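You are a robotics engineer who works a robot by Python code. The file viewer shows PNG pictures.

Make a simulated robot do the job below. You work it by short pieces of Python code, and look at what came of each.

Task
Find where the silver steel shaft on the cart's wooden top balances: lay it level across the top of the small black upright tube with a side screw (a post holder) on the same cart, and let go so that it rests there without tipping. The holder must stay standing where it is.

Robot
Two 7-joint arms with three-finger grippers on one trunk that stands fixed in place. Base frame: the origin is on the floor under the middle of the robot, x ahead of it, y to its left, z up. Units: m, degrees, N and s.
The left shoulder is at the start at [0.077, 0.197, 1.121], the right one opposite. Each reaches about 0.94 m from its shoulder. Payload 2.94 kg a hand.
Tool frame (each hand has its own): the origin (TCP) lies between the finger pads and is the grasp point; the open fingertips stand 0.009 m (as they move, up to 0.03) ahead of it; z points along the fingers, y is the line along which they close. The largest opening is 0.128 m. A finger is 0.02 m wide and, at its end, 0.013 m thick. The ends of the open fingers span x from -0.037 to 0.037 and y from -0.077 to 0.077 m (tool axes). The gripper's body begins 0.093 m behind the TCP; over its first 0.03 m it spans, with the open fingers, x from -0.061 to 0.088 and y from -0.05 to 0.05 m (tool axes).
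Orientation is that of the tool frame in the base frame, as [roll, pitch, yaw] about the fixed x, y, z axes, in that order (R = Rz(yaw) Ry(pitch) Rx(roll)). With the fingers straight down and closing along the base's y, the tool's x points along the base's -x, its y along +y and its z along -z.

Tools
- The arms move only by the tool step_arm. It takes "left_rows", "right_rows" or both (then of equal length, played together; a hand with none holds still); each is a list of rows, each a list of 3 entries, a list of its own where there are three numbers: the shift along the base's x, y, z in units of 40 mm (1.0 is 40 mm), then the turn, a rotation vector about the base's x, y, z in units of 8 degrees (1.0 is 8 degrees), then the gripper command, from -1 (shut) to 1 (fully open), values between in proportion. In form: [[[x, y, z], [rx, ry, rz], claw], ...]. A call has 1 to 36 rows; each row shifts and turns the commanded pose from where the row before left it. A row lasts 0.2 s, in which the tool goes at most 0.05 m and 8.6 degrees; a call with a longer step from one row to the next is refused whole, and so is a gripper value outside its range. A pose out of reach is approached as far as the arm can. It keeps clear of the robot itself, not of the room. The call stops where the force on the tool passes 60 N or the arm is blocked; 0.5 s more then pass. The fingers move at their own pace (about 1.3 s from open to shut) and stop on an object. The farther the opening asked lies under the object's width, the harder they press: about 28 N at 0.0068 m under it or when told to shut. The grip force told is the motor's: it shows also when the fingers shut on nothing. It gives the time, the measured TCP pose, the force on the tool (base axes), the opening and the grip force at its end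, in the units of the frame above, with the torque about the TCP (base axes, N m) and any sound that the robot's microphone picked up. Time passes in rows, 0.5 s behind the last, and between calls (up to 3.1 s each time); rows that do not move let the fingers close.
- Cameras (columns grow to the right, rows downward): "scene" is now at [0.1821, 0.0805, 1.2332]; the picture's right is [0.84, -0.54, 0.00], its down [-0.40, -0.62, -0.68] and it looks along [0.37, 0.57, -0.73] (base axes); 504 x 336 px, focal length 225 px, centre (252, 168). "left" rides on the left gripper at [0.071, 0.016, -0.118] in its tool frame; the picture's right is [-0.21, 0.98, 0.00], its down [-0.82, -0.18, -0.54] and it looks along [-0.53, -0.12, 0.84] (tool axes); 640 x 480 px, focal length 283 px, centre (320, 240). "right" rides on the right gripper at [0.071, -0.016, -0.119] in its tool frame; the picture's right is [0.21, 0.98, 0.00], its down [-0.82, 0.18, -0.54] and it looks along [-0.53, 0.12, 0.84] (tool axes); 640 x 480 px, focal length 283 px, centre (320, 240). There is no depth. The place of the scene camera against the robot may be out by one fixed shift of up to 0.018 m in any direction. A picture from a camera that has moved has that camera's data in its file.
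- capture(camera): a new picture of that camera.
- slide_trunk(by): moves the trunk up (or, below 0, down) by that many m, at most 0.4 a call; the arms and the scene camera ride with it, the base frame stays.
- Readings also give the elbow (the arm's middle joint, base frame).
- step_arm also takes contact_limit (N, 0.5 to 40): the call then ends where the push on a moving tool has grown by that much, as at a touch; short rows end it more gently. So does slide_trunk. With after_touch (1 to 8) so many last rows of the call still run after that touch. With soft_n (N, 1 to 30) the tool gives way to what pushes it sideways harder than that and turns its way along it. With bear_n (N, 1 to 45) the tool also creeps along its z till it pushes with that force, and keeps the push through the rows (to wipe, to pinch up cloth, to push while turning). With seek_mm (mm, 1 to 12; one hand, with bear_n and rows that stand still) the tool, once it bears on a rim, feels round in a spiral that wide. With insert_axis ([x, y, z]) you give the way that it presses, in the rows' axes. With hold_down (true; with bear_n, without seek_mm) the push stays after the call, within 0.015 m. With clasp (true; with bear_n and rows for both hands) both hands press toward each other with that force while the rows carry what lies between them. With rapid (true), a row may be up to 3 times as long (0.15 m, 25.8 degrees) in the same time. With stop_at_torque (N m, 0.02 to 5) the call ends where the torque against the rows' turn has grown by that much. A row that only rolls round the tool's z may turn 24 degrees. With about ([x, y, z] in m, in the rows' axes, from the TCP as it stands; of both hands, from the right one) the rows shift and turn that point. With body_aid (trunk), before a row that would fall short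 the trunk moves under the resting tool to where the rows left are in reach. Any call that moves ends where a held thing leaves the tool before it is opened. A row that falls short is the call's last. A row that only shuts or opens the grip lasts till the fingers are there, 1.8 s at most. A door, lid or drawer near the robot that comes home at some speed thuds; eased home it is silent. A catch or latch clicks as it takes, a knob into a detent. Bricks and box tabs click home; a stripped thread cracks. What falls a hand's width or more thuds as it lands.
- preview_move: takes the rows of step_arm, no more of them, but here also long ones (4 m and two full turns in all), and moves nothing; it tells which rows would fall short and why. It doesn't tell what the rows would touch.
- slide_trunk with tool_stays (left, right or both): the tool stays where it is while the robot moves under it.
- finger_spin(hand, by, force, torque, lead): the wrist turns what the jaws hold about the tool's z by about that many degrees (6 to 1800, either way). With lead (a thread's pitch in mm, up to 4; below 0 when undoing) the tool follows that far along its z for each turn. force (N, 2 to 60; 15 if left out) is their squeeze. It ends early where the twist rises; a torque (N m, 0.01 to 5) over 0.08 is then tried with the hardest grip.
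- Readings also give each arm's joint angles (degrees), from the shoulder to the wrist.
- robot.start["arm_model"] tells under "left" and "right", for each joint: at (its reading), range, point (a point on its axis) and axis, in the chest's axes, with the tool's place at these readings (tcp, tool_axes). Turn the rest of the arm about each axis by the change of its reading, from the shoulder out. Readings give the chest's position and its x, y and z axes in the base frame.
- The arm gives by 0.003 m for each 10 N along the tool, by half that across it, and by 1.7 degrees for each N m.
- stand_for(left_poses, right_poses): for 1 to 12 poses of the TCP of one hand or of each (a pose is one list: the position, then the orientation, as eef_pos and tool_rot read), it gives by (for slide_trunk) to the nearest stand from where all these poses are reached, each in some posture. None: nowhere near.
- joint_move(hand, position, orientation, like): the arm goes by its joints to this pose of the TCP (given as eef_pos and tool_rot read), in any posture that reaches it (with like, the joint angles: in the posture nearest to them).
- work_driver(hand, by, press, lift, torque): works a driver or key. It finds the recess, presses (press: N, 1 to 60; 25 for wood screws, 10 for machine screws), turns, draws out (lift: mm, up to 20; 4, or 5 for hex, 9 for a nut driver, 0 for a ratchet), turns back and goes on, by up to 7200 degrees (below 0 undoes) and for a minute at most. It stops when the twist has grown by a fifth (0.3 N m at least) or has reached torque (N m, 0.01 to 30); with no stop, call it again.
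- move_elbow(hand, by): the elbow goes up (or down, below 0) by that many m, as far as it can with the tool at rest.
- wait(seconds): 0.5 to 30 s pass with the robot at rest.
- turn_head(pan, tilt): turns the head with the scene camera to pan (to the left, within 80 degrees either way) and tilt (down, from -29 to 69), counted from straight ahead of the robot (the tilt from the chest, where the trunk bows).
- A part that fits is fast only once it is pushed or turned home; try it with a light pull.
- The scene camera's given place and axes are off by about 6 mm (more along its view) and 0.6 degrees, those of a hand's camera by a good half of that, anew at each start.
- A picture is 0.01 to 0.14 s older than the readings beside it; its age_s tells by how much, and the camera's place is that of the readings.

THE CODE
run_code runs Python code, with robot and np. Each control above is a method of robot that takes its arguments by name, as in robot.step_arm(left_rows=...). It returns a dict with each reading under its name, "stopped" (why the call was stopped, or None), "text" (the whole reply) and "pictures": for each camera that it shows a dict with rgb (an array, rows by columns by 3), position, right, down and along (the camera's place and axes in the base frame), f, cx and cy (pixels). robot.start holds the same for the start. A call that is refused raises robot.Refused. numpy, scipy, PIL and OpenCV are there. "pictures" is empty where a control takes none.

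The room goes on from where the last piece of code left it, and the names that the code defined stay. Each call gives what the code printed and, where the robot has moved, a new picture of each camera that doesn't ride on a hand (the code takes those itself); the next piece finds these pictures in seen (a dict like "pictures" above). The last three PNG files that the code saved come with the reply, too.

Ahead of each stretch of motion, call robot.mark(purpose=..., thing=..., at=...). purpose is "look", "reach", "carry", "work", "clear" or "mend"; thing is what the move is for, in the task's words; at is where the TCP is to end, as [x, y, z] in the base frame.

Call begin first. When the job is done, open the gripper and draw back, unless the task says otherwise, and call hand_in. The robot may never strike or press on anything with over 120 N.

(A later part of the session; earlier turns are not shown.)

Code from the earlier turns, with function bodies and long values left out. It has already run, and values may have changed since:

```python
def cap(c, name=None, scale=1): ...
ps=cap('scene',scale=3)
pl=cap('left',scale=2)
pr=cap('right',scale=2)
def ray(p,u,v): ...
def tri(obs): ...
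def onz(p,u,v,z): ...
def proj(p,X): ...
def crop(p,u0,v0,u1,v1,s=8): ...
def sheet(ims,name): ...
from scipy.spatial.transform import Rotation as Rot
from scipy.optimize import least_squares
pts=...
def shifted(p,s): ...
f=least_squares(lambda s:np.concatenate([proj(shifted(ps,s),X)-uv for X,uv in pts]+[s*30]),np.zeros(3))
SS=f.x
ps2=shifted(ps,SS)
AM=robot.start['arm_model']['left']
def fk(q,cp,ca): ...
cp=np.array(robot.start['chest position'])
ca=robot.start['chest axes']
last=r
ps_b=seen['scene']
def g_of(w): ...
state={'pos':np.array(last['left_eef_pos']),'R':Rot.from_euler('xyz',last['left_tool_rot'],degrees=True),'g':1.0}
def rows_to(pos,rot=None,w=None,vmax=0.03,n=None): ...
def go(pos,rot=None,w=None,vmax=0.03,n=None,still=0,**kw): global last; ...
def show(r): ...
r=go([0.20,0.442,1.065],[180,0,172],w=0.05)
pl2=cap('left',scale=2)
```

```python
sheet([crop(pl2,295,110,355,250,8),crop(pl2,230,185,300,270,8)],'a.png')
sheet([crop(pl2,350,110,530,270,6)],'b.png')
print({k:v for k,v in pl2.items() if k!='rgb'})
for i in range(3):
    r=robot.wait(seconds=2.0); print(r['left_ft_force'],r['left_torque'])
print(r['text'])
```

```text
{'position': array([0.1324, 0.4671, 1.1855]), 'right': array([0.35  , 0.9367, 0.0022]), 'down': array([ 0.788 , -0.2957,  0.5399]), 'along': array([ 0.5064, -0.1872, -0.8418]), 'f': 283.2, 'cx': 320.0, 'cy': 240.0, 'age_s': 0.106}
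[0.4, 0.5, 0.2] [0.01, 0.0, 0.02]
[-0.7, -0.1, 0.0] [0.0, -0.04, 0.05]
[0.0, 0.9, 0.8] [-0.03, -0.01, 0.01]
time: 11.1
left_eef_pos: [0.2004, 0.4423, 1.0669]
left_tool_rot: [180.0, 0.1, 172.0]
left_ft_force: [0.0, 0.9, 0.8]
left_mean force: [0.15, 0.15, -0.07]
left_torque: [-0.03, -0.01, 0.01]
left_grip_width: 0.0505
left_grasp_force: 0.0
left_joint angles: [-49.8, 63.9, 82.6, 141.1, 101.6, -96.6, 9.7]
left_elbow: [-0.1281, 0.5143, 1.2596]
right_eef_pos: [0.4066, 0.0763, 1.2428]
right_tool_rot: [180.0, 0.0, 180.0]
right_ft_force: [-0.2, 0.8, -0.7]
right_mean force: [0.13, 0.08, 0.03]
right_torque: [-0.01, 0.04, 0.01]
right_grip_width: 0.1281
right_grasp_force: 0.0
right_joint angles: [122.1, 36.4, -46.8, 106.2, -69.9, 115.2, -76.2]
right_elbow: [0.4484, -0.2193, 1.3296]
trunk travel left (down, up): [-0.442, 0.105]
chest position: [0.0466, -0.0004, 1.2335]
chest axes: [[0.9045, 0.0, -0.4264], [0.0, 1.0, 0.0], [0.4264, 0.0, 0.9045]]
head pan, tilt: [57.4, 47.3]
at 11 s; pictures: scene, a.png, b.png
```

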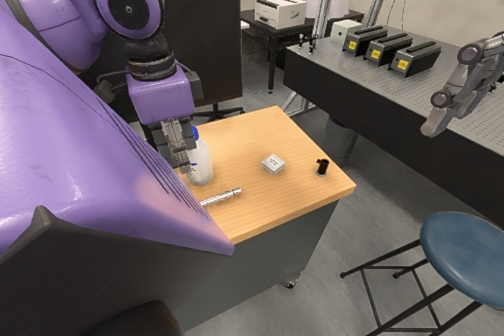

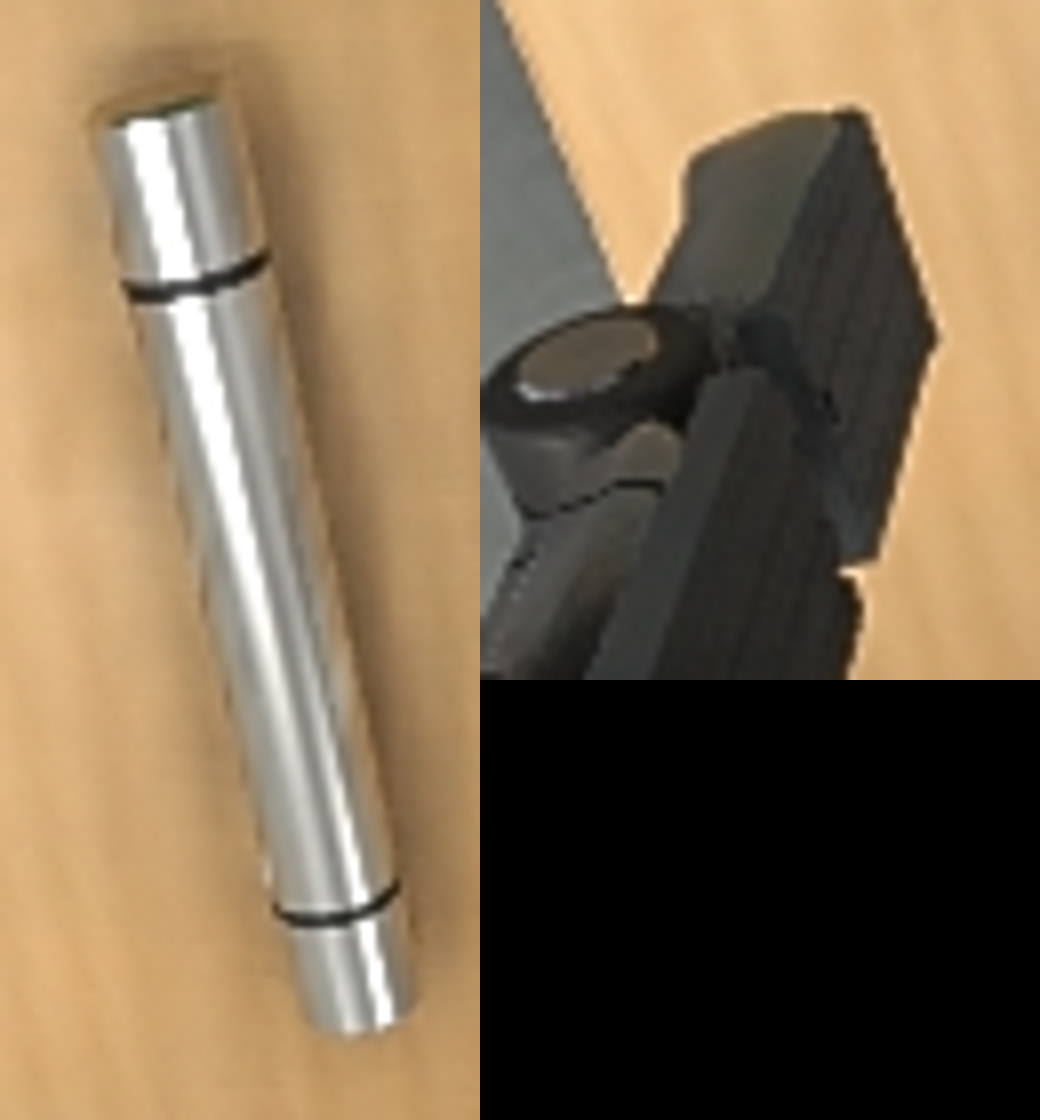

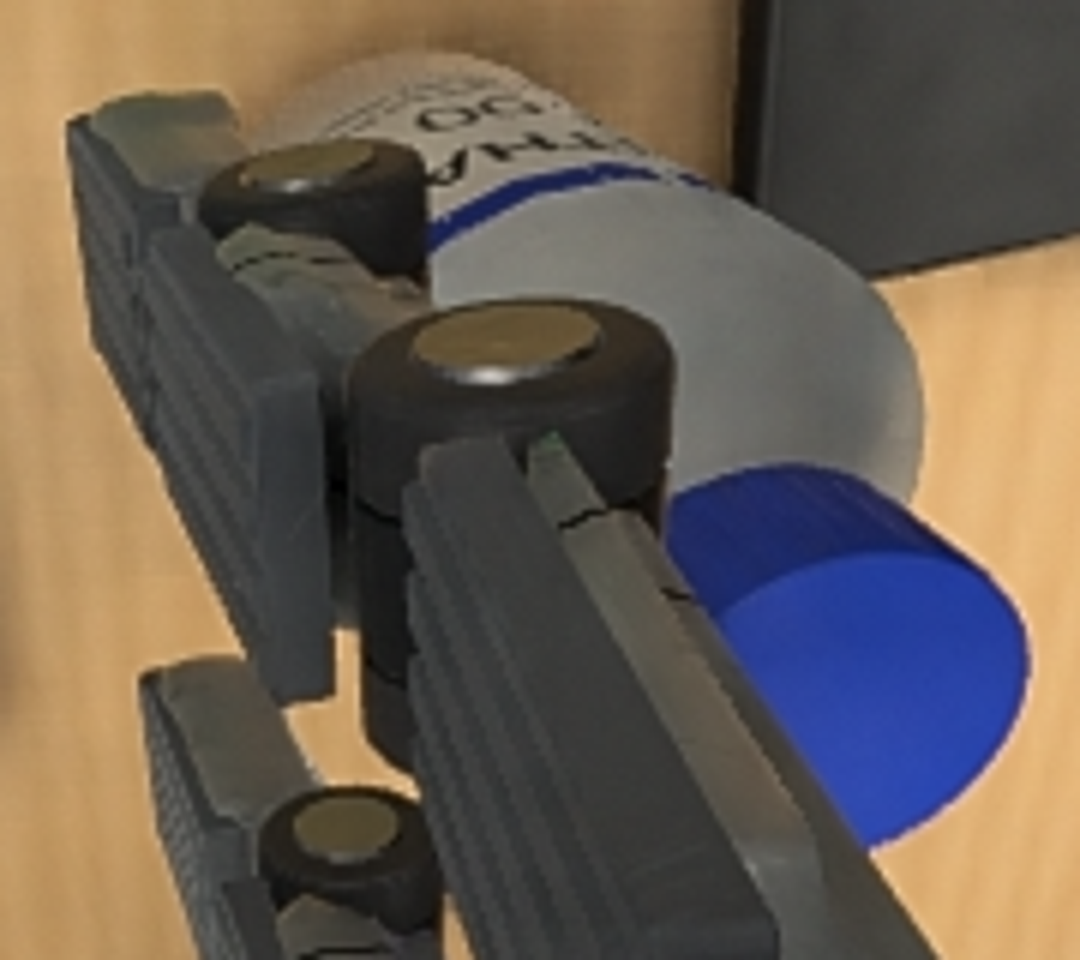

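```python
pl2=cap('left','tmp.png')
A=lambda x,y:(295+x/8,110+y/8)
print('ring1 tri',tri([(pl,265+27.6,25.3),(pr,580+51.5,65+36),(pl2,*A(337,893))]))
for z in (0.866,0.869):
    r2=onz(pl2,*A(197,268),z);r1=onz(pl2,*A(337,893),z);e2=onz(pl2,*A(160,105),z);e1=onz(pl2,*A(360,1005),z)
    d=e1-e2;dd=r1-r2
    print(z,e2.round(4),r2.round(4),r1.round(4),e1.round(4),'len',np.linalg.norm(d),'ang',np.degrees(np.arctan2(d[1],d[0])),np.degrees(np.arctan2(dd[1],dd[0])),'mid',(e1+e2)/2,(r1+r2)/2)
    print('dia',np.linalg.norm(onz(pl2,*A(122,286),z)-onz(pl2,*A(271,250),z)),np.linalg.norm(onz(pl2,*A(273,906),z)-onz(pl2,*A(402,880),z)))
# fingertips in tool frame
camT={'position':np.array([0.071,0.016,-0.118]),'f':283.2,'cx':320,'cy':240}
Rt=Rot.from_euler('xyz',r['left_tool_rot'],degrees=True)
for k in ('right','down','along'): camT[k]=Rt.inv().apply(pl2[k])
camT['position']=Rt.inv().apply(pl2['position']-np.array(r['left_eef_pos']));print(camT)
def onax(p,u,v,ax,val):
    o,d=ray(p,u,v);return o+d*(val-o[ax])/d[ax]
B=lambda x,y:(230+(x-480)/8,185+y/8)
C=lambda x,y:(350+x/6,110+y/6)
print('thumb near',onax(camT,*B(860,108),0,0.01),onax(camT,*B(860,108),1,-0.02525))
print('thumb far',onax(camT,*B(938,340),0,-0.01),onax(camT,*B(938,340),1,-0.02525))
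print('f1 near',onax(camT,*C(68,122),0,0.037),'f1 far',onax(camT,*C(92,340),0,0.017),'f2 near',onax(camT,*C(138,680),0,-0.017))
print('open thumb',onax(camT,405/2,459/2,0,0.01),onax(camT,434/2,517/2,0,-0.01))
print('cap',tri([(pl2,*C(865,705)),(ps2,478/3,255/3)]))
print('bottle base',onz(pl2,*C(420,50),.857),onz(pl2,*C(255,130),.857))
```

```text
ring1 tri (array([0.2984, 0.4275, 0.8746]), array([0.003 , 0.002 , 0.0028]))
0.866 [0.1848 0.4415 0.866 ] [0.2062 0.4387 0.866 ] [0.3061 0.4256 0.866 ] [0.3277 0.4225 0.866 ] len 0.14416003728230917 ang -7.589556387667116 -7.480177958389301 mid [0.25620554 0.43197012 0.866     ] [0.25618145 0.43217565 0.866     ]
dia 0.021064135612839745 0.02117142500367907
0.869 [0.1843 0.4417 0.869 ] [0.2055 0.439  0.869 ] [0.3045 0.426  0.869 ] [0.3258 0.4229 0.869 ] len 0.14280642190876638 ang -7.589556387667113 -7.48017795838932 mid [0.25503365 0.43229247 0.869     ] [0.25500979 0.43249607 0.869     ]
dia 0.020866350301921025 0.020972632280639846
{'position': array([ 0.07146155,  0.01416349, -0.1187249 ]), 'f': 283.2, 'cx': 320, 'cy': 240, 'right': array([-0.21424052,  0.97682247, -0.00152608]), 'down': array([-0.82152928, -0.18105878, -0.54066699]), 'along': array([-0.52843419, -0.11456691,  0.84122357])}
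thumb near [ 0.01       -0.02419957  0.03181262] [ 0.0083171  -0.02525     0.03593453]
thumb far [-0.01       -0.02409914  0.03207973] [-0.01245018 -0.02525     0.0366156 ]
f1 near [0.037      0.02816003 0.03111534] f1 far [0.017      0.02796299 0.03392135] f2 near [-0.017       0.02758081  0.02969551]
open thumb [ 0.01       -0.06293099  0.01076823] [-0.01       -0.06366016  0.01157639]
cap (array([0.2498, 0.5361, 1.033 ]), array([0.0025, 0.0025]))
bottle base [0.2212765  0.54897605 0.857     ] [0.22447682 0.51808407 0.857     ]
at 11 s; pictures: tmp.png
```

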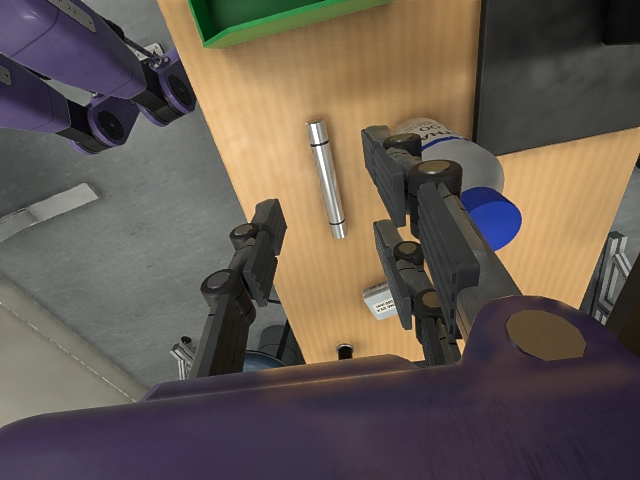

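```python
pr2=cap('right','tmp.png')
robot.mark(purpose='reach',thing='silver steel shaft',at=[0.252,0.4325,0.955])
r=go([0.252,0.4325,0.955],[180,0,172.5],w=0.05,vmax=0.025)
FT0=[]
for i in range(30):
    r=robot.wait(seconds=0.5); FT0.append(r['left_mean force']+r['left_torque'])
FT0=np.array(FT0);print(FT0.mean(0).round(4),FT0.std(0).round(4));show(r);last=r
pl3=cap('left',scale=2);ps4=cap('scene',scale=3);r3=r
print({k:v for k,v in pl3.items() if k!='rgb'})
```

```text
time: 12.9
left_eef_pos: [0.2516, 0.4297, 0.955]
left_tool_rot: [179.9, -0.3, 172.5]
left_ft_force: [-0.3, 0.5, 0.4]
left_torque: [-0.02, 0.0, 0.01]
left_grip_width: 0.0505
left_grasp_force: 0.0
left_joint angles: [-46.5, 75.8, 56.0, 138.1, 84.6, -79.3, 18.2]
left_elbow: [-0.0573, 0.5447, 1.2617]
left joints allow a turn about the tool's z of: [190.0, -150.0]
chest position: [0.0466, -0.0004, 1.2338] | stopped: None
[ 0.059  -0.0333 -0.0687 -0.0007  0.0023  0.004 ] [0.2118 0.2247 0.2035 0.0216 0.0175 0.0158]
time: 28.2
left_eef_pos: [0.2513, 0.4296, 0.9554]
left_tool_rot: [179.9, -0.2, 172.5]
left_ft_force: [-0.1, -0.5, -1.0]
left_mean force: [-0.12, -0.08, -0.33]
left_torque: [-0.01, -0.03, 0.01]
left_grip_width: 0.0505
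left_grasp_force: 0.0
left_joint angles: [-46.6, 75.7, 56.1, 138.2, 84.6, -79.2, 18.1]
left_elbow: [-0.0554, 0.5444, 1.2592]
chest position: [0.0465, -0.0004, 1.2338] | stopped: None
{'position': array([0.1838, 0.4527, 1.0752]), 'right': array([ 0.3423,  0.9396, -0.0016]), 'down': array([ 0.7916, -0.2874,  0.5392]), 'along': array([ 0.5061, -0.1857, -0.8422]), 'f': 283.2, 'cx': 320.0, 'cy': 240.0, 'age_s': 0.103}
at 28 s; pictures: scene, tmp.png, left.png, scene.png
```

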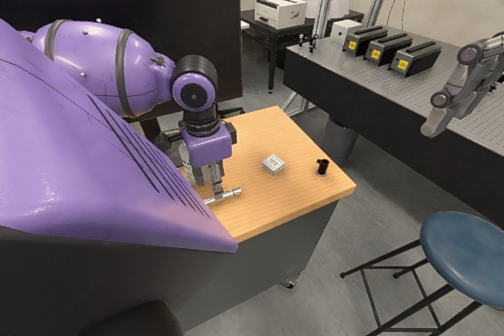

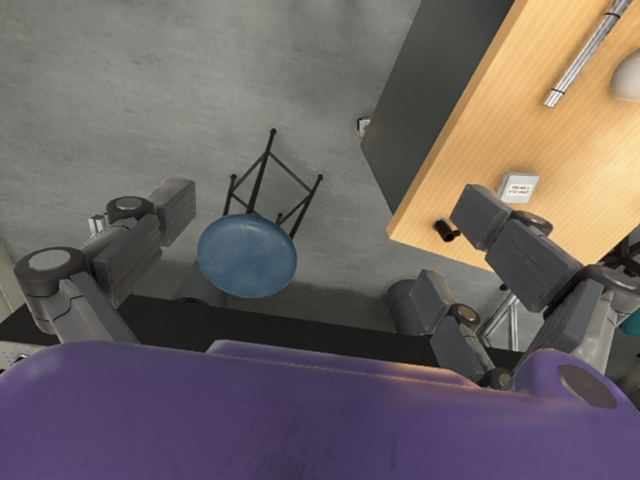

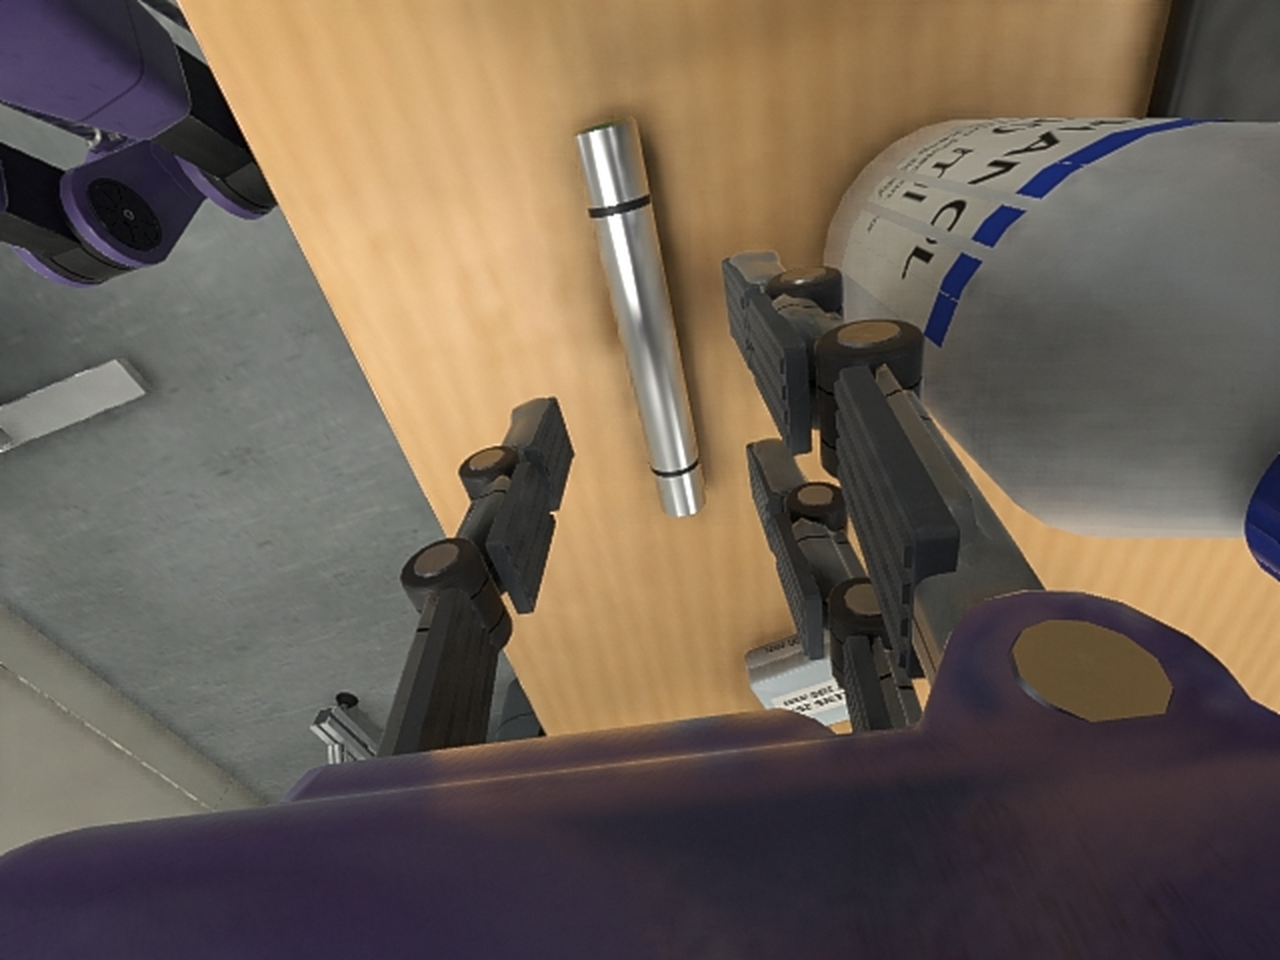

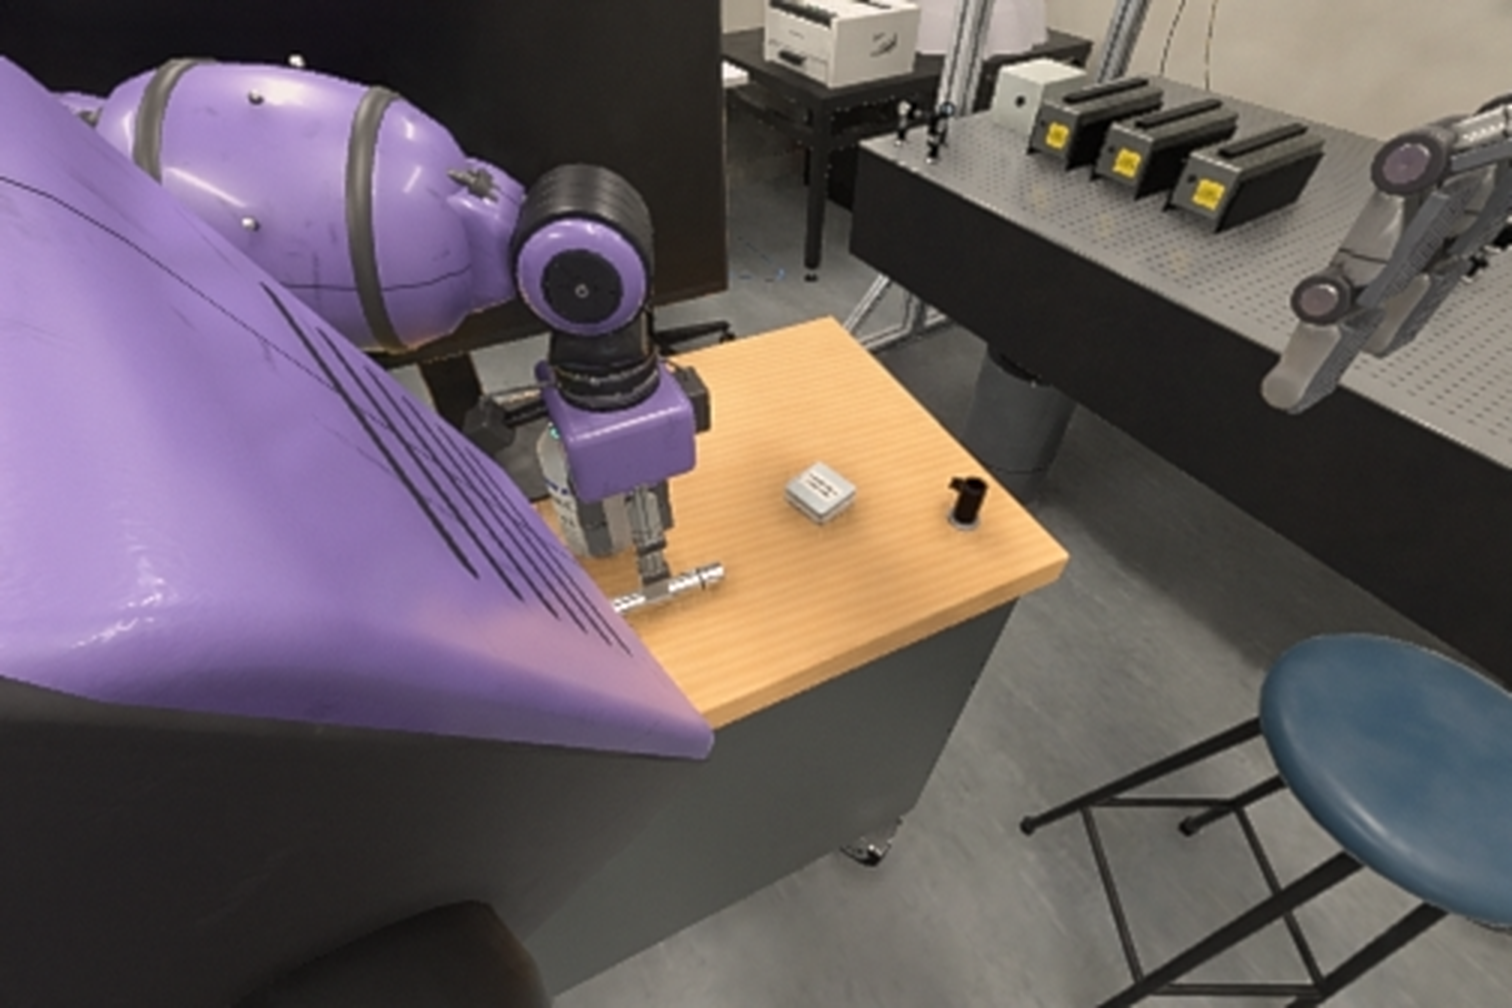

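```python
sheet([crop(pl3,278,50,338,120,10),crop(pl3,310,210,370,280,10)],'a.png')
sheet([crop(pr2,530,70,580,120,8),crop(pr2,590,0,640,50,8),crop(pr2,420,205,470,255,8),crop(pr2,370,205,420,255,8)],'b.png')
sheet([crop(ps_b,185,175,255,225,8),crop(ps_b,300,145,370,195,8),crop(pl2,325,330,365,380,8)],'c.png')
# straightness of the cart's edge
from scipy.ndimage import map_coordinates
def edgepts(p,a,b,n=25,w=6):
    im=np.asarray(p['rgb']).astype(float);ch=im[...,0]-im[...,2]
    a=np.array(a,float);b=np.array(b,float);t=(b-a)/np.linalg.norm(b-a);nn=np.array([-t[1],t[0]]);out=[];off=[]
    for k in np.linspace(0,1,n):
        c=a+(b-a)*k;s=np.arange(-w,w+.01,.1)
        v=sum(map_coordinates(ch,[c[1]+j*t[1]+s*nn[1]-.5,c[0]+j*t[0]+s*nn[0]-.5],order=1,mode='nearest') for j in (-2,-1,0,1,2))
        m=(v[:15].mean()+v[-15:].mean())/2;i=np.argmin(abs(v-m));out.append(c+s[i]*nn);off.append(s[i])
    return np.array(out),np.array(off)
print(edgepts(pl3,(93,6),(215,255))[1].round(1))
print(edgepts(pl,(184,6),(252,260))[1].round(1))
print(edgepts(pr,(564,6),(403,256))[1].round(1))
```

```text
[ 1.6  1.4  1.2  1.6  1.5  1.5  1.4  1.3  1.1  1.   0.4  0.2  0.2  0.1
 -0.2 -0.2 -0.3 -0.4 -0.4 -0.7 -0.8 -0.9 -1.  -1.1 -1.4]
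[-1.  -0.7 -0.5 -0.6 -0.5 -0.3 -0.3 -0.3 -0.1 -0.2 -0.1 -0.  -0.  -0.1
  0.1  0.2 -0.1  0.1  0.3  0.1  0.1  0.5  0.6  0.5  0.6]
[ 0.6  0.6  0.6  0.6  0.5  0.5  0.5  0.4  0.3  0.3  0.3  0.3  0.2  0.2
  0.2  0.2  0.1  0.2  0.1  0.1  0.1  0.1  0.1  0.1 -0.3]
at 28 s; pictures: a.png, b.png, c.png
```

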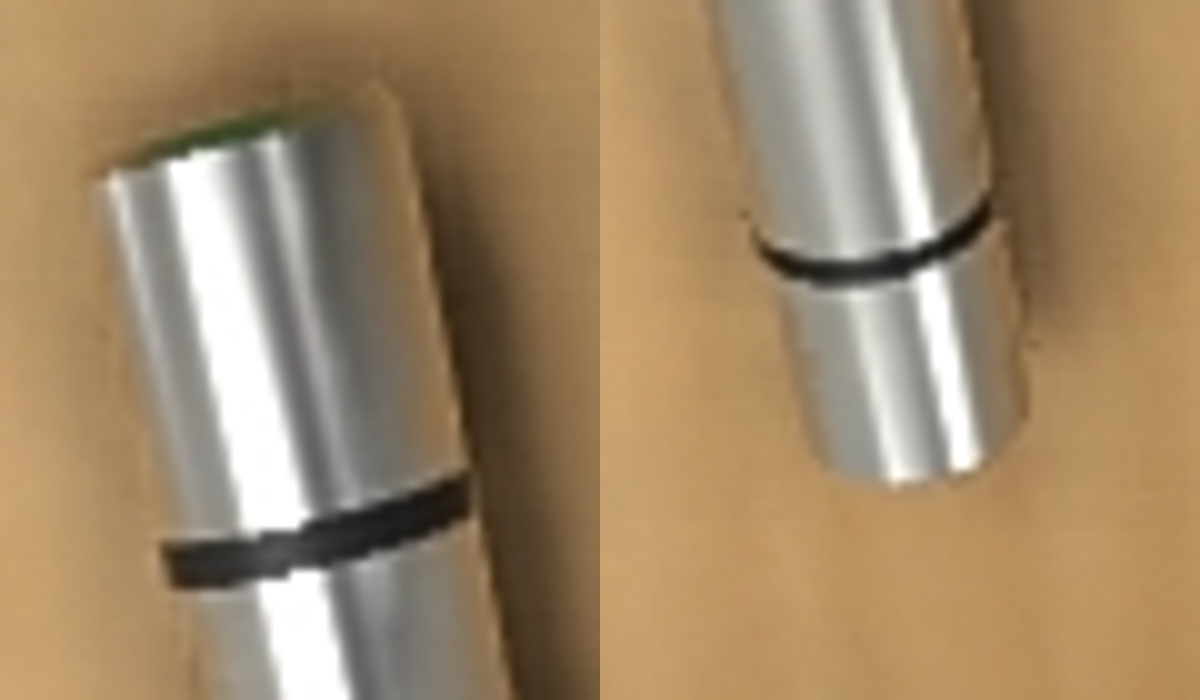

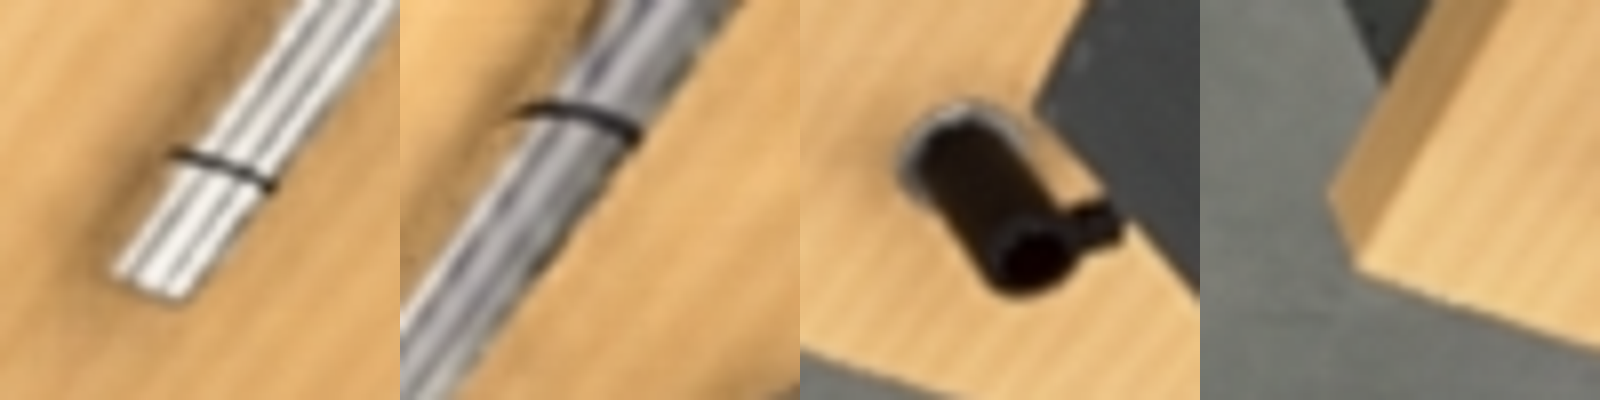

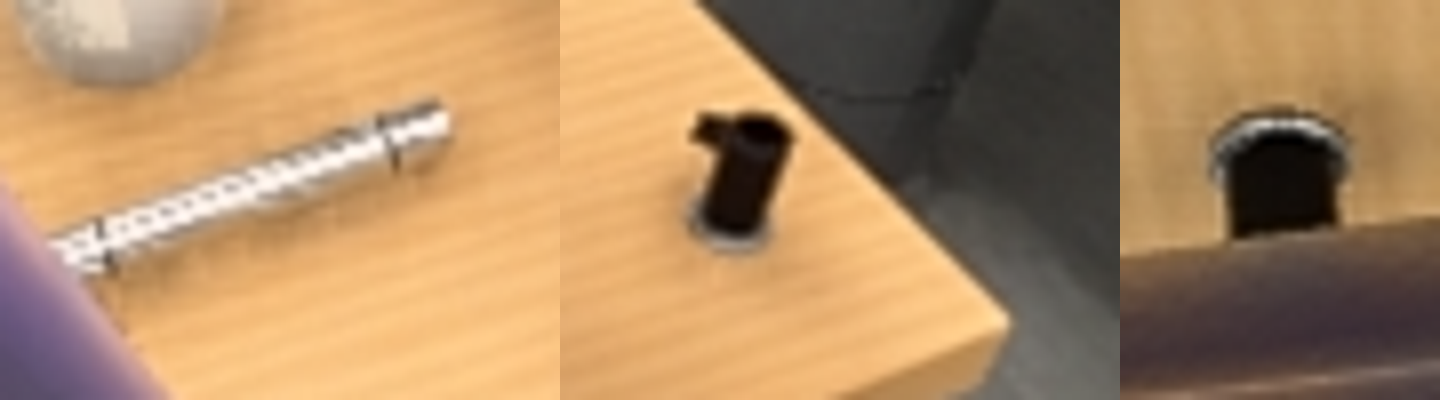

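```python
views={'pl':(pl,'L'),'pl2':(pl2,'L'),'pl3':(pl3,'L'),'pr':(pr,'R'),'pr2':(pr2,'R'),'ps':(ps,'S'),'psb':(ps_b,'S')}
obs=[('ring1','pl',265+27.5,25.5),('ring1','pl2',*A(337,892)),('ring1','pl3',310+(872-600)/10,210+21.0),('ring1','pr',580+51.5,65+36.8),('ring1','pr2',530+219/8,70+174/8),('ring1','ps',150+797/12,140+315/12),('ring1','psb',185+390/8,175+143/8),
('ring2','pl2',*A(197,268)),('ring2','pl3',278+31.7,50+52.5),('ring2','pr2',590+(570-400)/8,133/8),('ring2','ps',150+264/12,140+485/12),('ring2','psb',185+104/8,175+247/8),
('e2','pl2',*A(160,103)),('e2','pl3',278+24.3,50+13.2),
('e1','pl',265+30.5,48.6),('e1','pl2',*A(358,1003)),('e1','pl3',310+32.0,210+42.2),
('top','pl',270+20.6,218+34.2),('top','pr',450+29.8,245+34.2),('top','pr2',420+(1030-800)/8,205+256/8),('top','ps',327.3,129.7),('top','psb',300+(762-560)/8,145+135/8),
('base','pl',293.0,235.2),('base','pr',466.6,260.2),('base','pr2',420+(962-800)/8,205+156/8),('base','pl2',325+(1280-1120)/8,330+163/8),('base','ps',322.4,145.2),('base','psb',300+(731-560)/8,145+222/8),
('corner','pl',254.5,268),('corner','pr',404,274.5),('corner','pr2',370+157/8,205+267/8),('corner','ps',1091/3,474/3),('corner','psb',300+(1012-560)/8,145+320/8),
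('corner2','ps',815/3,233/3),('corner2','psb',831/3,317/3)]
def adj(p,m,e=np.zeros(6)):
    Rm=np.array([p['right'],p['down'],p['along']]).T
    q=dict(p);q['position']=np.array(p['position'])+Rm@(m[:3]+e[:3])
    R2=Rm@Rot.from_rotvec(m[3:6]+e[3:]).as_matrix()
    q['right'],q['down'],q['along']=R2.T;return q
def bundle(views,obs,extra=None):
    names=sorted({o[0] for o in obs});vn=list(views)
    X0=[tri([(views[o[1]][0],o[2],o[3]) for o in obs if o[0]==n])[0] for n in names]
    def un(x):
        M={'L':x[0:6],'R':x[6:12],'S':x[12:18]};E=dict(zip(vn,x[18:18+6*len(vn)].reshape(-1,6)))
        P=dict(zip(names,x[18+6*len(vn):].reshape(-1,3)))
        return M,E,P,{v:adj(views[v][0],M[views[v][1]],E[v]) for v in vn}
    def res(x):
        M,E,P,V=un(x)
        o=[(proj(V[v],P[n])-[a,b])/0.5 for n,v,a,b in obs]
        o+=[M[k]/np.array([.002]*3+[.004]*3) for k in 'LR']+[M['S']/np.array([.01]*3+[.007]*3)]
        o+=[E[v]/np.array([.0008]*3+[.0012]*3) for v in vn]
        z=[P[n][2] for n in ('ring1','ring2','e1','e2')];o.append((z-np.mean(z))/.0002)
        o.append((P['top']-P['base'])[:2]/.0003);o.append([(P['corner'][2]-P['corner2'][2])/.0003])
        o.append([(np.mean(z)-0.0102-P['corner'][2])/.0007])
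        if extra:o+=extra(M,E,P,V)
        return np.concatenate(o)
    f=least_squares(res,np.concatenate([np.zeros(18+6*len(vn)),np.ravel(X0)]),x_scale=0.001)
    M,E,P,V=un(f.x);sd=np.sqrt(np.diag(np.linalg.inv(f.jac.T@f.jac)))[18+6*len(vn):].reshape(-1,3)
    print('cost',f.cost,'max px',abs(f.fun[:2*len(obs)]).max()*.5)
    for k in M:print(k,(M[k][:3]*1000).round(1),np.degrees(M[k][3:]).round(2))
    for n,s in zip(names,sd):print(n,P[n].round(4),(s*1000).round(1))
    return M,E,P,V
M,E,P,V=bundle(views,obs)
for n in ('ring1','ring2','e1','e2'):print(n,tri([(views[o[1]][0],o[2],o[3]) for o in obs if o[0]==n and o[1].startswith('pl')]))
z=P['ring1'][2]
print('dia',np.linalg.norm(onz(V['pl3'],278+16.2,50+56,z)-onz(V['pl3'],278+47.3,50+49,z)))
```

```text
cost 18.028528434333417 max px 0.6428752301677036
L [-1.7 -0.6  1.5] [-0.17 -0.2  -0.3 ]
R [ 1.   0.3 -1.4] [ 0.06  0.17 -0.07]
S [ -8.7 -12.4   2.3] [ 0.19  0.06 -0.12]
base [0.5537 0.3548 0.8716] [2.2 1.9 2.4]
corner [0.607  0.2701 0.8679] [2.5 2.  2.2]
corner2 [0.6655 0.7205 0.8679] [4.7 5.1 2.2]
e1 [0.3184 0.4215 0.8786] [1.8 1.8 2.1]
e2 [0.182  0.4398 0.8785] [1.8 1.8 2.1]
ring1 [0.2979 0.4241 0.8786] [1.8 1.8 2.1]
ring2 [0.2029 0.4365 0.8785] [1.7 1.8 2.1]
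top [0.5538 0.3547 0.9182] [2.2 1.9 2.2]
ring1 (array([0.2968, 0.4278, 0.8824]), array([0.002 , 0.0002, 0.002 ]))
ring2 (array([0.2034, 0.439 , 0.8777]), array([0.0007, 0.0007]))
e1 (array([0.3168, 0.4252, 0.8831]), array([0.0025, 0.0006, 0.0019]))
e2 (array([0.1823, 0.4423, 0.8793]), array([0.0004, 0.0004]))
dia 0.019882184209351155
at 28 s; pictures: none, as the robot has not moved
```

```python
camN=dict(camT);camN['position']=np.array([0.071,0.016,-0.1185])
cT=adj(camN,M['L'])
for c in (camN,cT):
    print('thumb',onax(c,*B(860,108),0,0.01).round(4),onax(c,*B(938,340),0,-0.01).round(4),'f',onax(c,*C(68,122),0,0.037).round(4),onax(c,*C(138,680),0,-0.017).round(4))
    a=ray(c,278+31.7,102.5);b=ray(c,337.2,231.0)
    L=np.linalg.norm(P['ring1']-P['ring2'])
    k=L/np.linalg.norm(a[1]/a[1][2]-b[1]/b[1][2])
    print('rings in tool',(a[0]+k*a[1]/a[1][2]).round(4),(b[0]+k*b[1]/b[1][2]).round(4))
d=P['e1']-P['e2'];print(np.degrees(np.arctan2(d[1],d[0])),np.linalg.norm(d),L,state)
print({v:(E[v][:3]*1000).round(1) for v in E})
```

```text
thumb [ 0.01   -0.0221  0.0309] [-0.01   -0.022   0.0315] f [0.037  0.0298 0.0293] [-0.017   0.0293  0.0291]
rings in tool [0.0494 0.005  0.0771] [-0.0464  0.0047  0.0771]
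thumb [ 0.01   -0.0244  0.0316] [-0.01   -0.0243  0.0322] f [0.037  0.0272 0.0304] [-0.017   0.027   0.0305]
rings in tool [0.0492 0.0022 0.0784] [-0.0467  0.0021  0.0784]
-7.646488477233642 0.137600776330255 0.09586928141857823 {'pos': array([0.252 , 0.4325, 0.955 ]), 'R': Rotation.from_matrix(array([[-9.91444861e-01,  1.30526192e-01,  1.59848484e-17],
                            [ 1.30526192e-01,  9.91444861e-01,  1.21416978e-16],
                            [ 0.00000000e+00,  1.22464680e-16, -1.00000000e+00]])), 'g': -0.21875}
{'pl': array([-1.1,  0.5,  0.5]), 'pl2': array([ 0.1, -0.2, -0.1]), 'pl3': array([ 0.7, -0.4, -0.1]), 'pr': array([-0. ,  0.7,  0.1]), 'pr2': array([ 0.2, -0.6, -0.3]), 'ps': array([-0.,  0., -0.]), 'psb': array([-0. , -0.1,  0. ])}
at 28 s; pictures: none, as the robot has not moved
```

```python
robot.mark(purpose='reach',thing='silver steel shaft',at=[0.251,0.4333,0.901])
r=go([0.251,0.4333,0.901],[180,0,172.4],w=0.04,n=8,contact_limit=4)
pl4=cap('left','a.png',scale=2)
if not r['stopped']:
    r=robot.step_arm(left_rows=[[[0,0,0],[0,0,0],g_of(0.013)]]*2);state['g']=g_of(0.013);show(r);last=r
    pl5=cap('left','b.png',scale=2);r5=r
```

```text
time: 31.0
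left_eef_pos: [0.2503, 0.4324, 0.9031]
left_tool_rot: [179.9, -0.2, 172.5]
left_ft_force: [0.8, -0.5, 0.5]
left_torque: [0.01, -0.02, 0.0]
left_grip_width: 0.0395
left_grasp_force: 0.0
left_joint angles: [-45.6, 78.6, 44.3, 135.6, 77.3, -70.8, 19.5]
left_elbow: [-0.0434, 0.5481, 1.2591]
left joints allow a turn about the tool's z of: [190.0, -160.0]
chest position: [0.0464, -0.0004, 1.234] | stopped: None
time: 32.1
left_eef_pos: [0.2506, 0.4321, 0.9032]
left_tool_rot: [179.9, -0.2, 172.4]
left_ft_force: [1.0, 0.1, 0.0]
left_mean force: [-0.17, -0.19, -0.01]
left_torque: [0.03, 0.0, -0.04]
left_grip_width: 0.0195
left_grasp_force: 25.1
left_joint angles: [-45.5, 78.7, 44.3, 135.6, 77.3, -70.8, 19.5]
left_elbow: [-0.0434, 0.5481, 1.2591]
left joints allow a turn about the tool's z of: [190.0, -160.0]
chest position: [0.0464, -0.0004, 1.234] | stopped: None
at 32 s; pictures: scene, a.png, b.png
```

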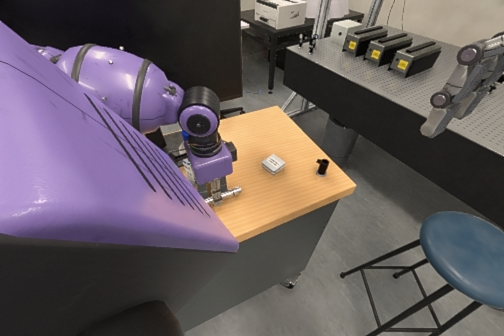

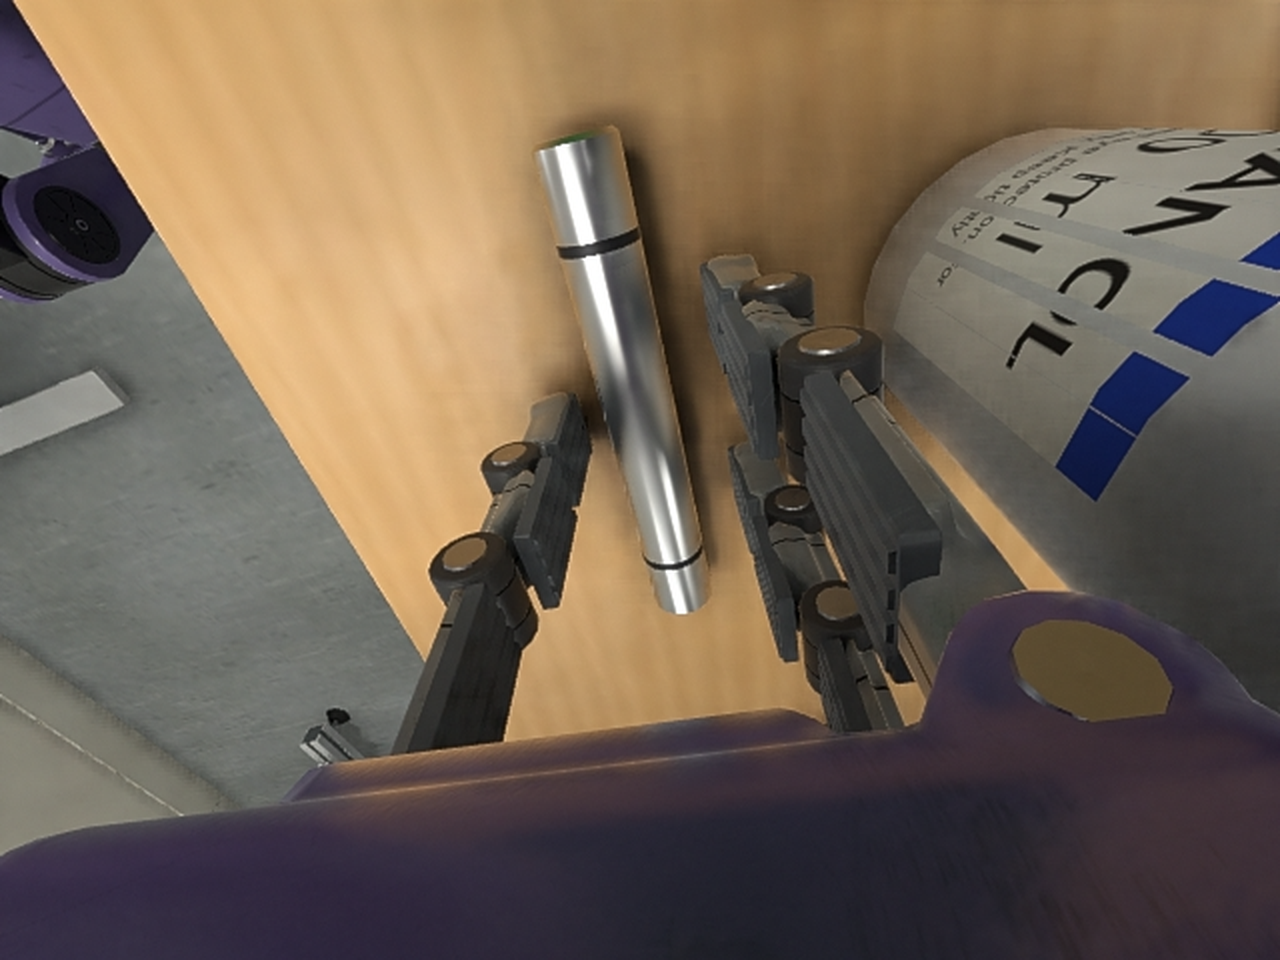

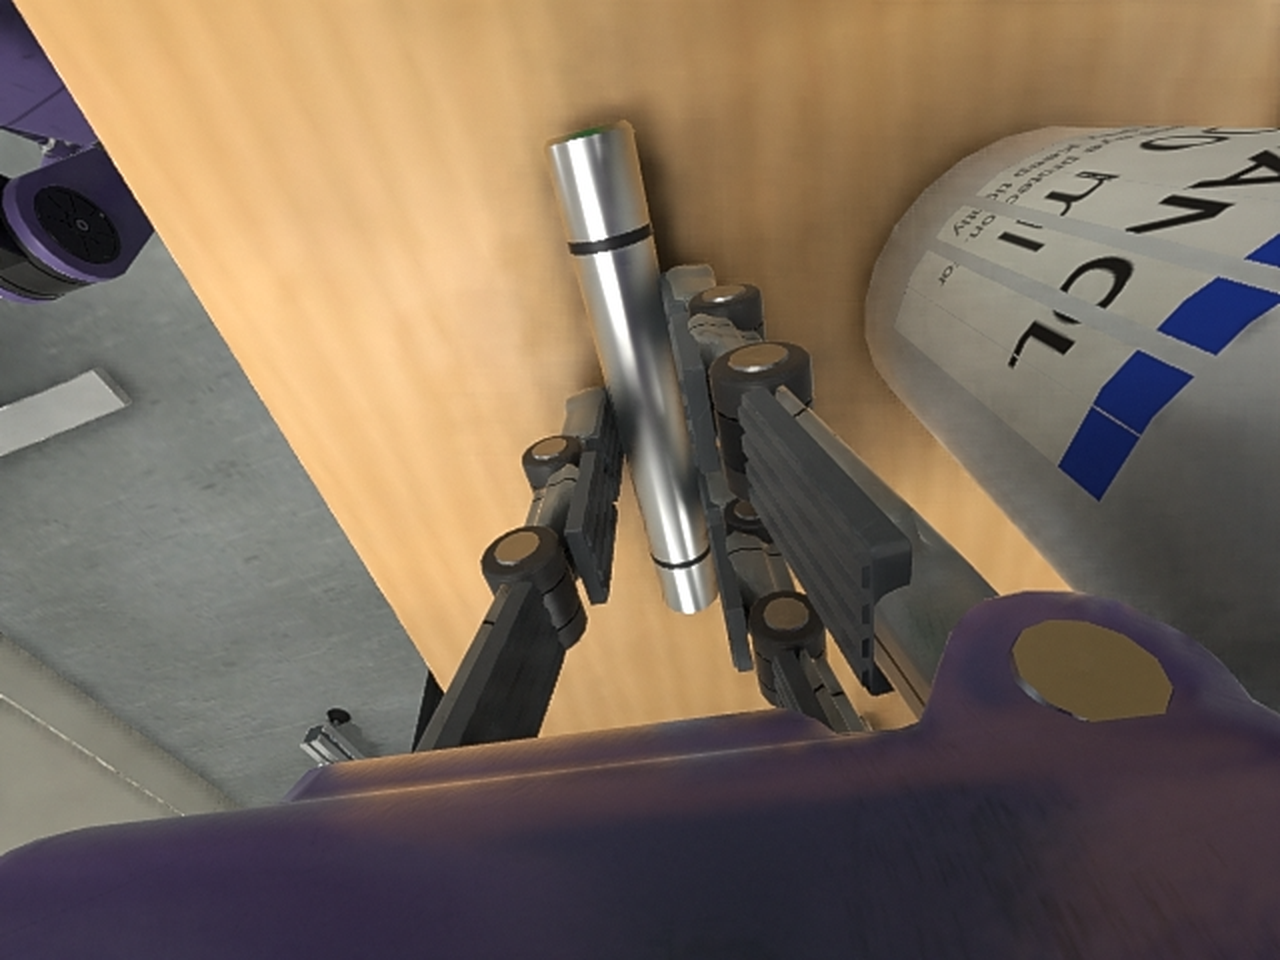

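```python
sheet([crop(pl5,265,50,365,160,8),crop(pl5,275,185,375,315,7)],'a.png')
def rings_tool(uva,uvb,c=None):
    c=c or cT;a=ray(c,*uva);b=ray(c,*uvb)
    k=L/np.linalg.norm(a[1]/a[1][2]-b[1]/b[1][2])
    return (a[0]+k*a[1]/a[1][2]).round(4),(b[0]+k*b[1]/b[1][2]).round(4)
print(rings_tool((610/2,237/2),(680/2,552/2)))
print('thumb',onax(cT,603/2,389/2,0,0.01),'f1',onax(cT,663/2,272/2,0,0.037))
```

```text
(array([0.0494, 0.002 , 0.0227]), array([-0.0465,  0.0013,  0.0227]))
thumb [ 0.01       -0.01016387  0.03037694] f1 [0.037      0.01227127 0.03244904]
at 32 s; pictures: a.png
```

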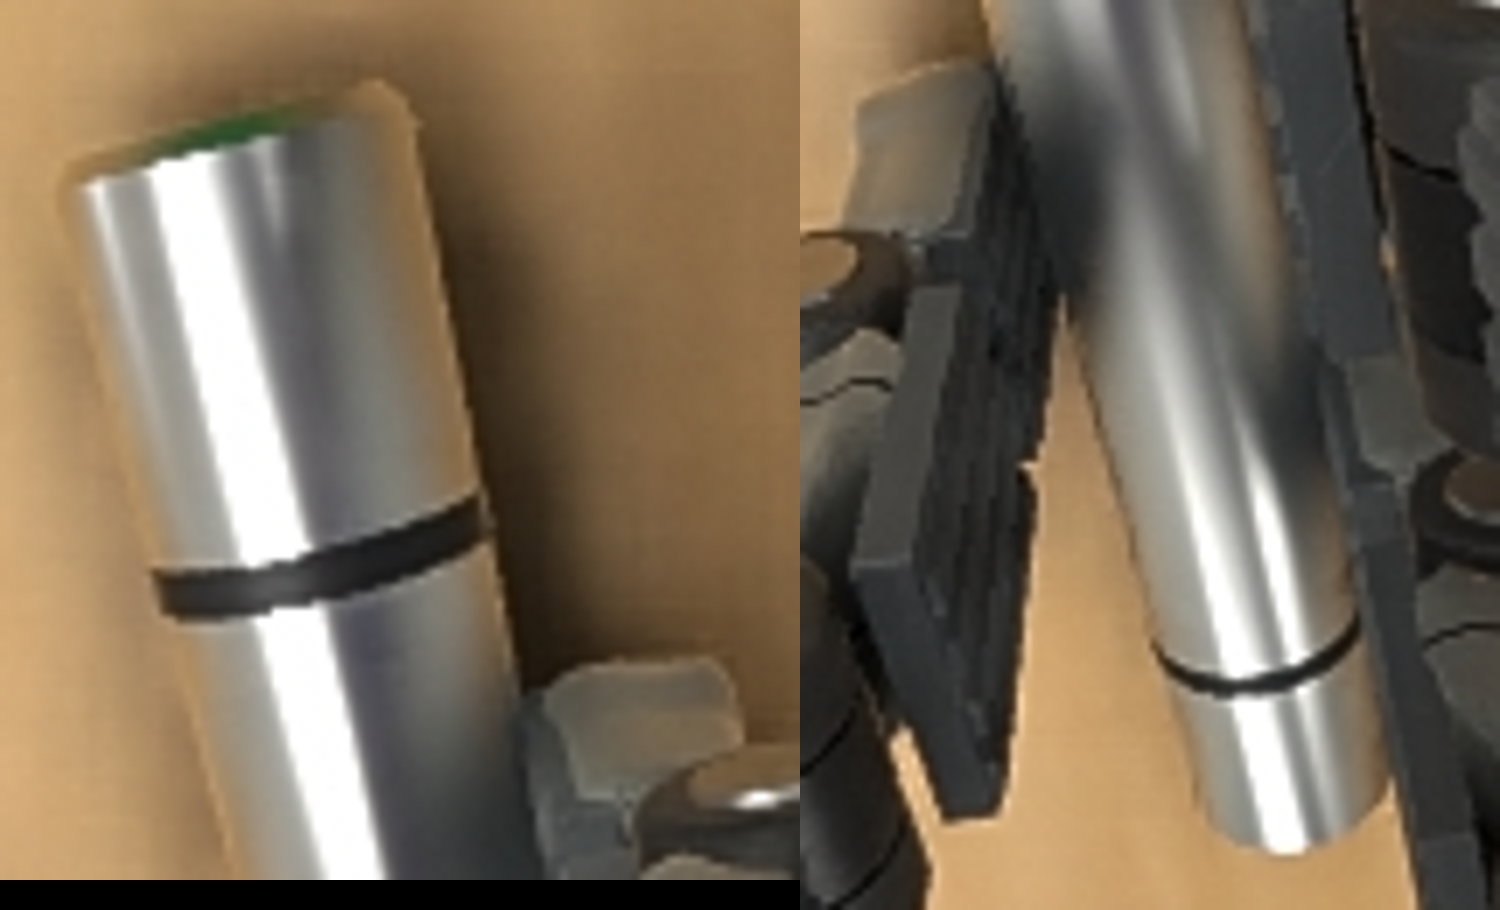

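```python
print('knob',tri([(V['pl'],300.3,243.5),(V['pr'],490.2,273.7),(V['ps'],319,129.8),(V['pr2'],420+(1100-800)/8,205+222/8)]))
def go_curve(ctrl,n,w=None,**kw):
    global last
    from math import comb
    Pn=np.array([state['pos']]+[np.array(c,float) for c in ctrl]);m=len(Pn)-1
    t=np.linspace(0,1,n+1);s=3*t**2-2*t**3
    Q=sum(comb(m,i)*np.outer(s**i*(1-s)**(m-i),Pn[i]) for i in range(m+1))
    g=state['g'] if w is None else g_of(w)
    rows=[[(d/0.04).tolist(),[0,0,0],g] for d in np.diff(Q,axis=0)]
    r=robot.step_arm(left_rows=rows,**kw);last=r;state.update(pos=Q[-1],g=g)
    if r['stopped']: state['pos']=np.array(r['left_eef_pos'])
    show(r);return r
robot.mark(purpose='carry',thing='silver steel shaft',at=[0.42,0.376,0.975])
r=go_curve([[0.251,0.4333,0.975],[0.28,0.415,0.98],[0.42,0.376,0.975]],16)
FT1=[]
for i in range(60):
    r=robot.wait(seconds=0.5); FT1.append(r['left_mean force']+r['left_torque'])
FT1=np.array(FT1);print(FT1.mean(0).round(4),FT1.std(0).round(4));show(r);last=r;r6=r
pl6=cap('left',scale=2);ps6=cap('scene',scale=3);pr6=cap('right',scale=2)
```

```text
knob (array([0.5458, 0.3708, 0.9113]), array([0.0008, 0.0005, 0.0004, 0.0006]))
time: 35.8
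left_eef_pos: [0.419, 0.3753, 0.9758]
left_tool_rot: [179.9, 0.2, 172.5]
left_ft_force: [-0.2, 0.8, -2.7]
left_torque: [0.0, -0.01, 0.04]
left_grip_width: 0.0192
left_grasp_force: 25.3
left_joint angles: [-37.0, 110.5, 48.3, 119.8, 97.4, -68.2, 29.1]
left_elbow: [0.1484, 0.5377, 1.3345]
left joints allow a turn about the tool's z of: [200.0, -140.0]
chest position: [0.0451, -0.0, 1.234] | stopped: None
[-6.7000e-03  2.9200e-02 -3.4245e+00  1.0000e-03 -3.5000e-03 -5.0000e-03] [0.2056 0.2057 0.1871 0.0206 0.02   0.0197]
time: 66.4
left_eef_pos: [0.419, 0.3749, 0.9758]
left_tool_rot: [179.9, 0.2, 172.5]
left_ft_force: [0.0, -0.1, -3.7]
left_mean force: [0.4, -0.11, -3.53]
left_torque: [0.04, -0.02, -0.01]
left_grip_width: 0.0192
left_grasp_force: 24.9
left_joint angles: [-37.0, 110.6, 48.3, 119.8, 97.4, -68.1, 29.2]
left_elbow: [0.1484, 0.5377, 1.3345]
chest position: [0.0452, -0.0001, 1.2339] | stopped: None
at 66 s; pictures: scene, left.png, scene.png, right.png
```

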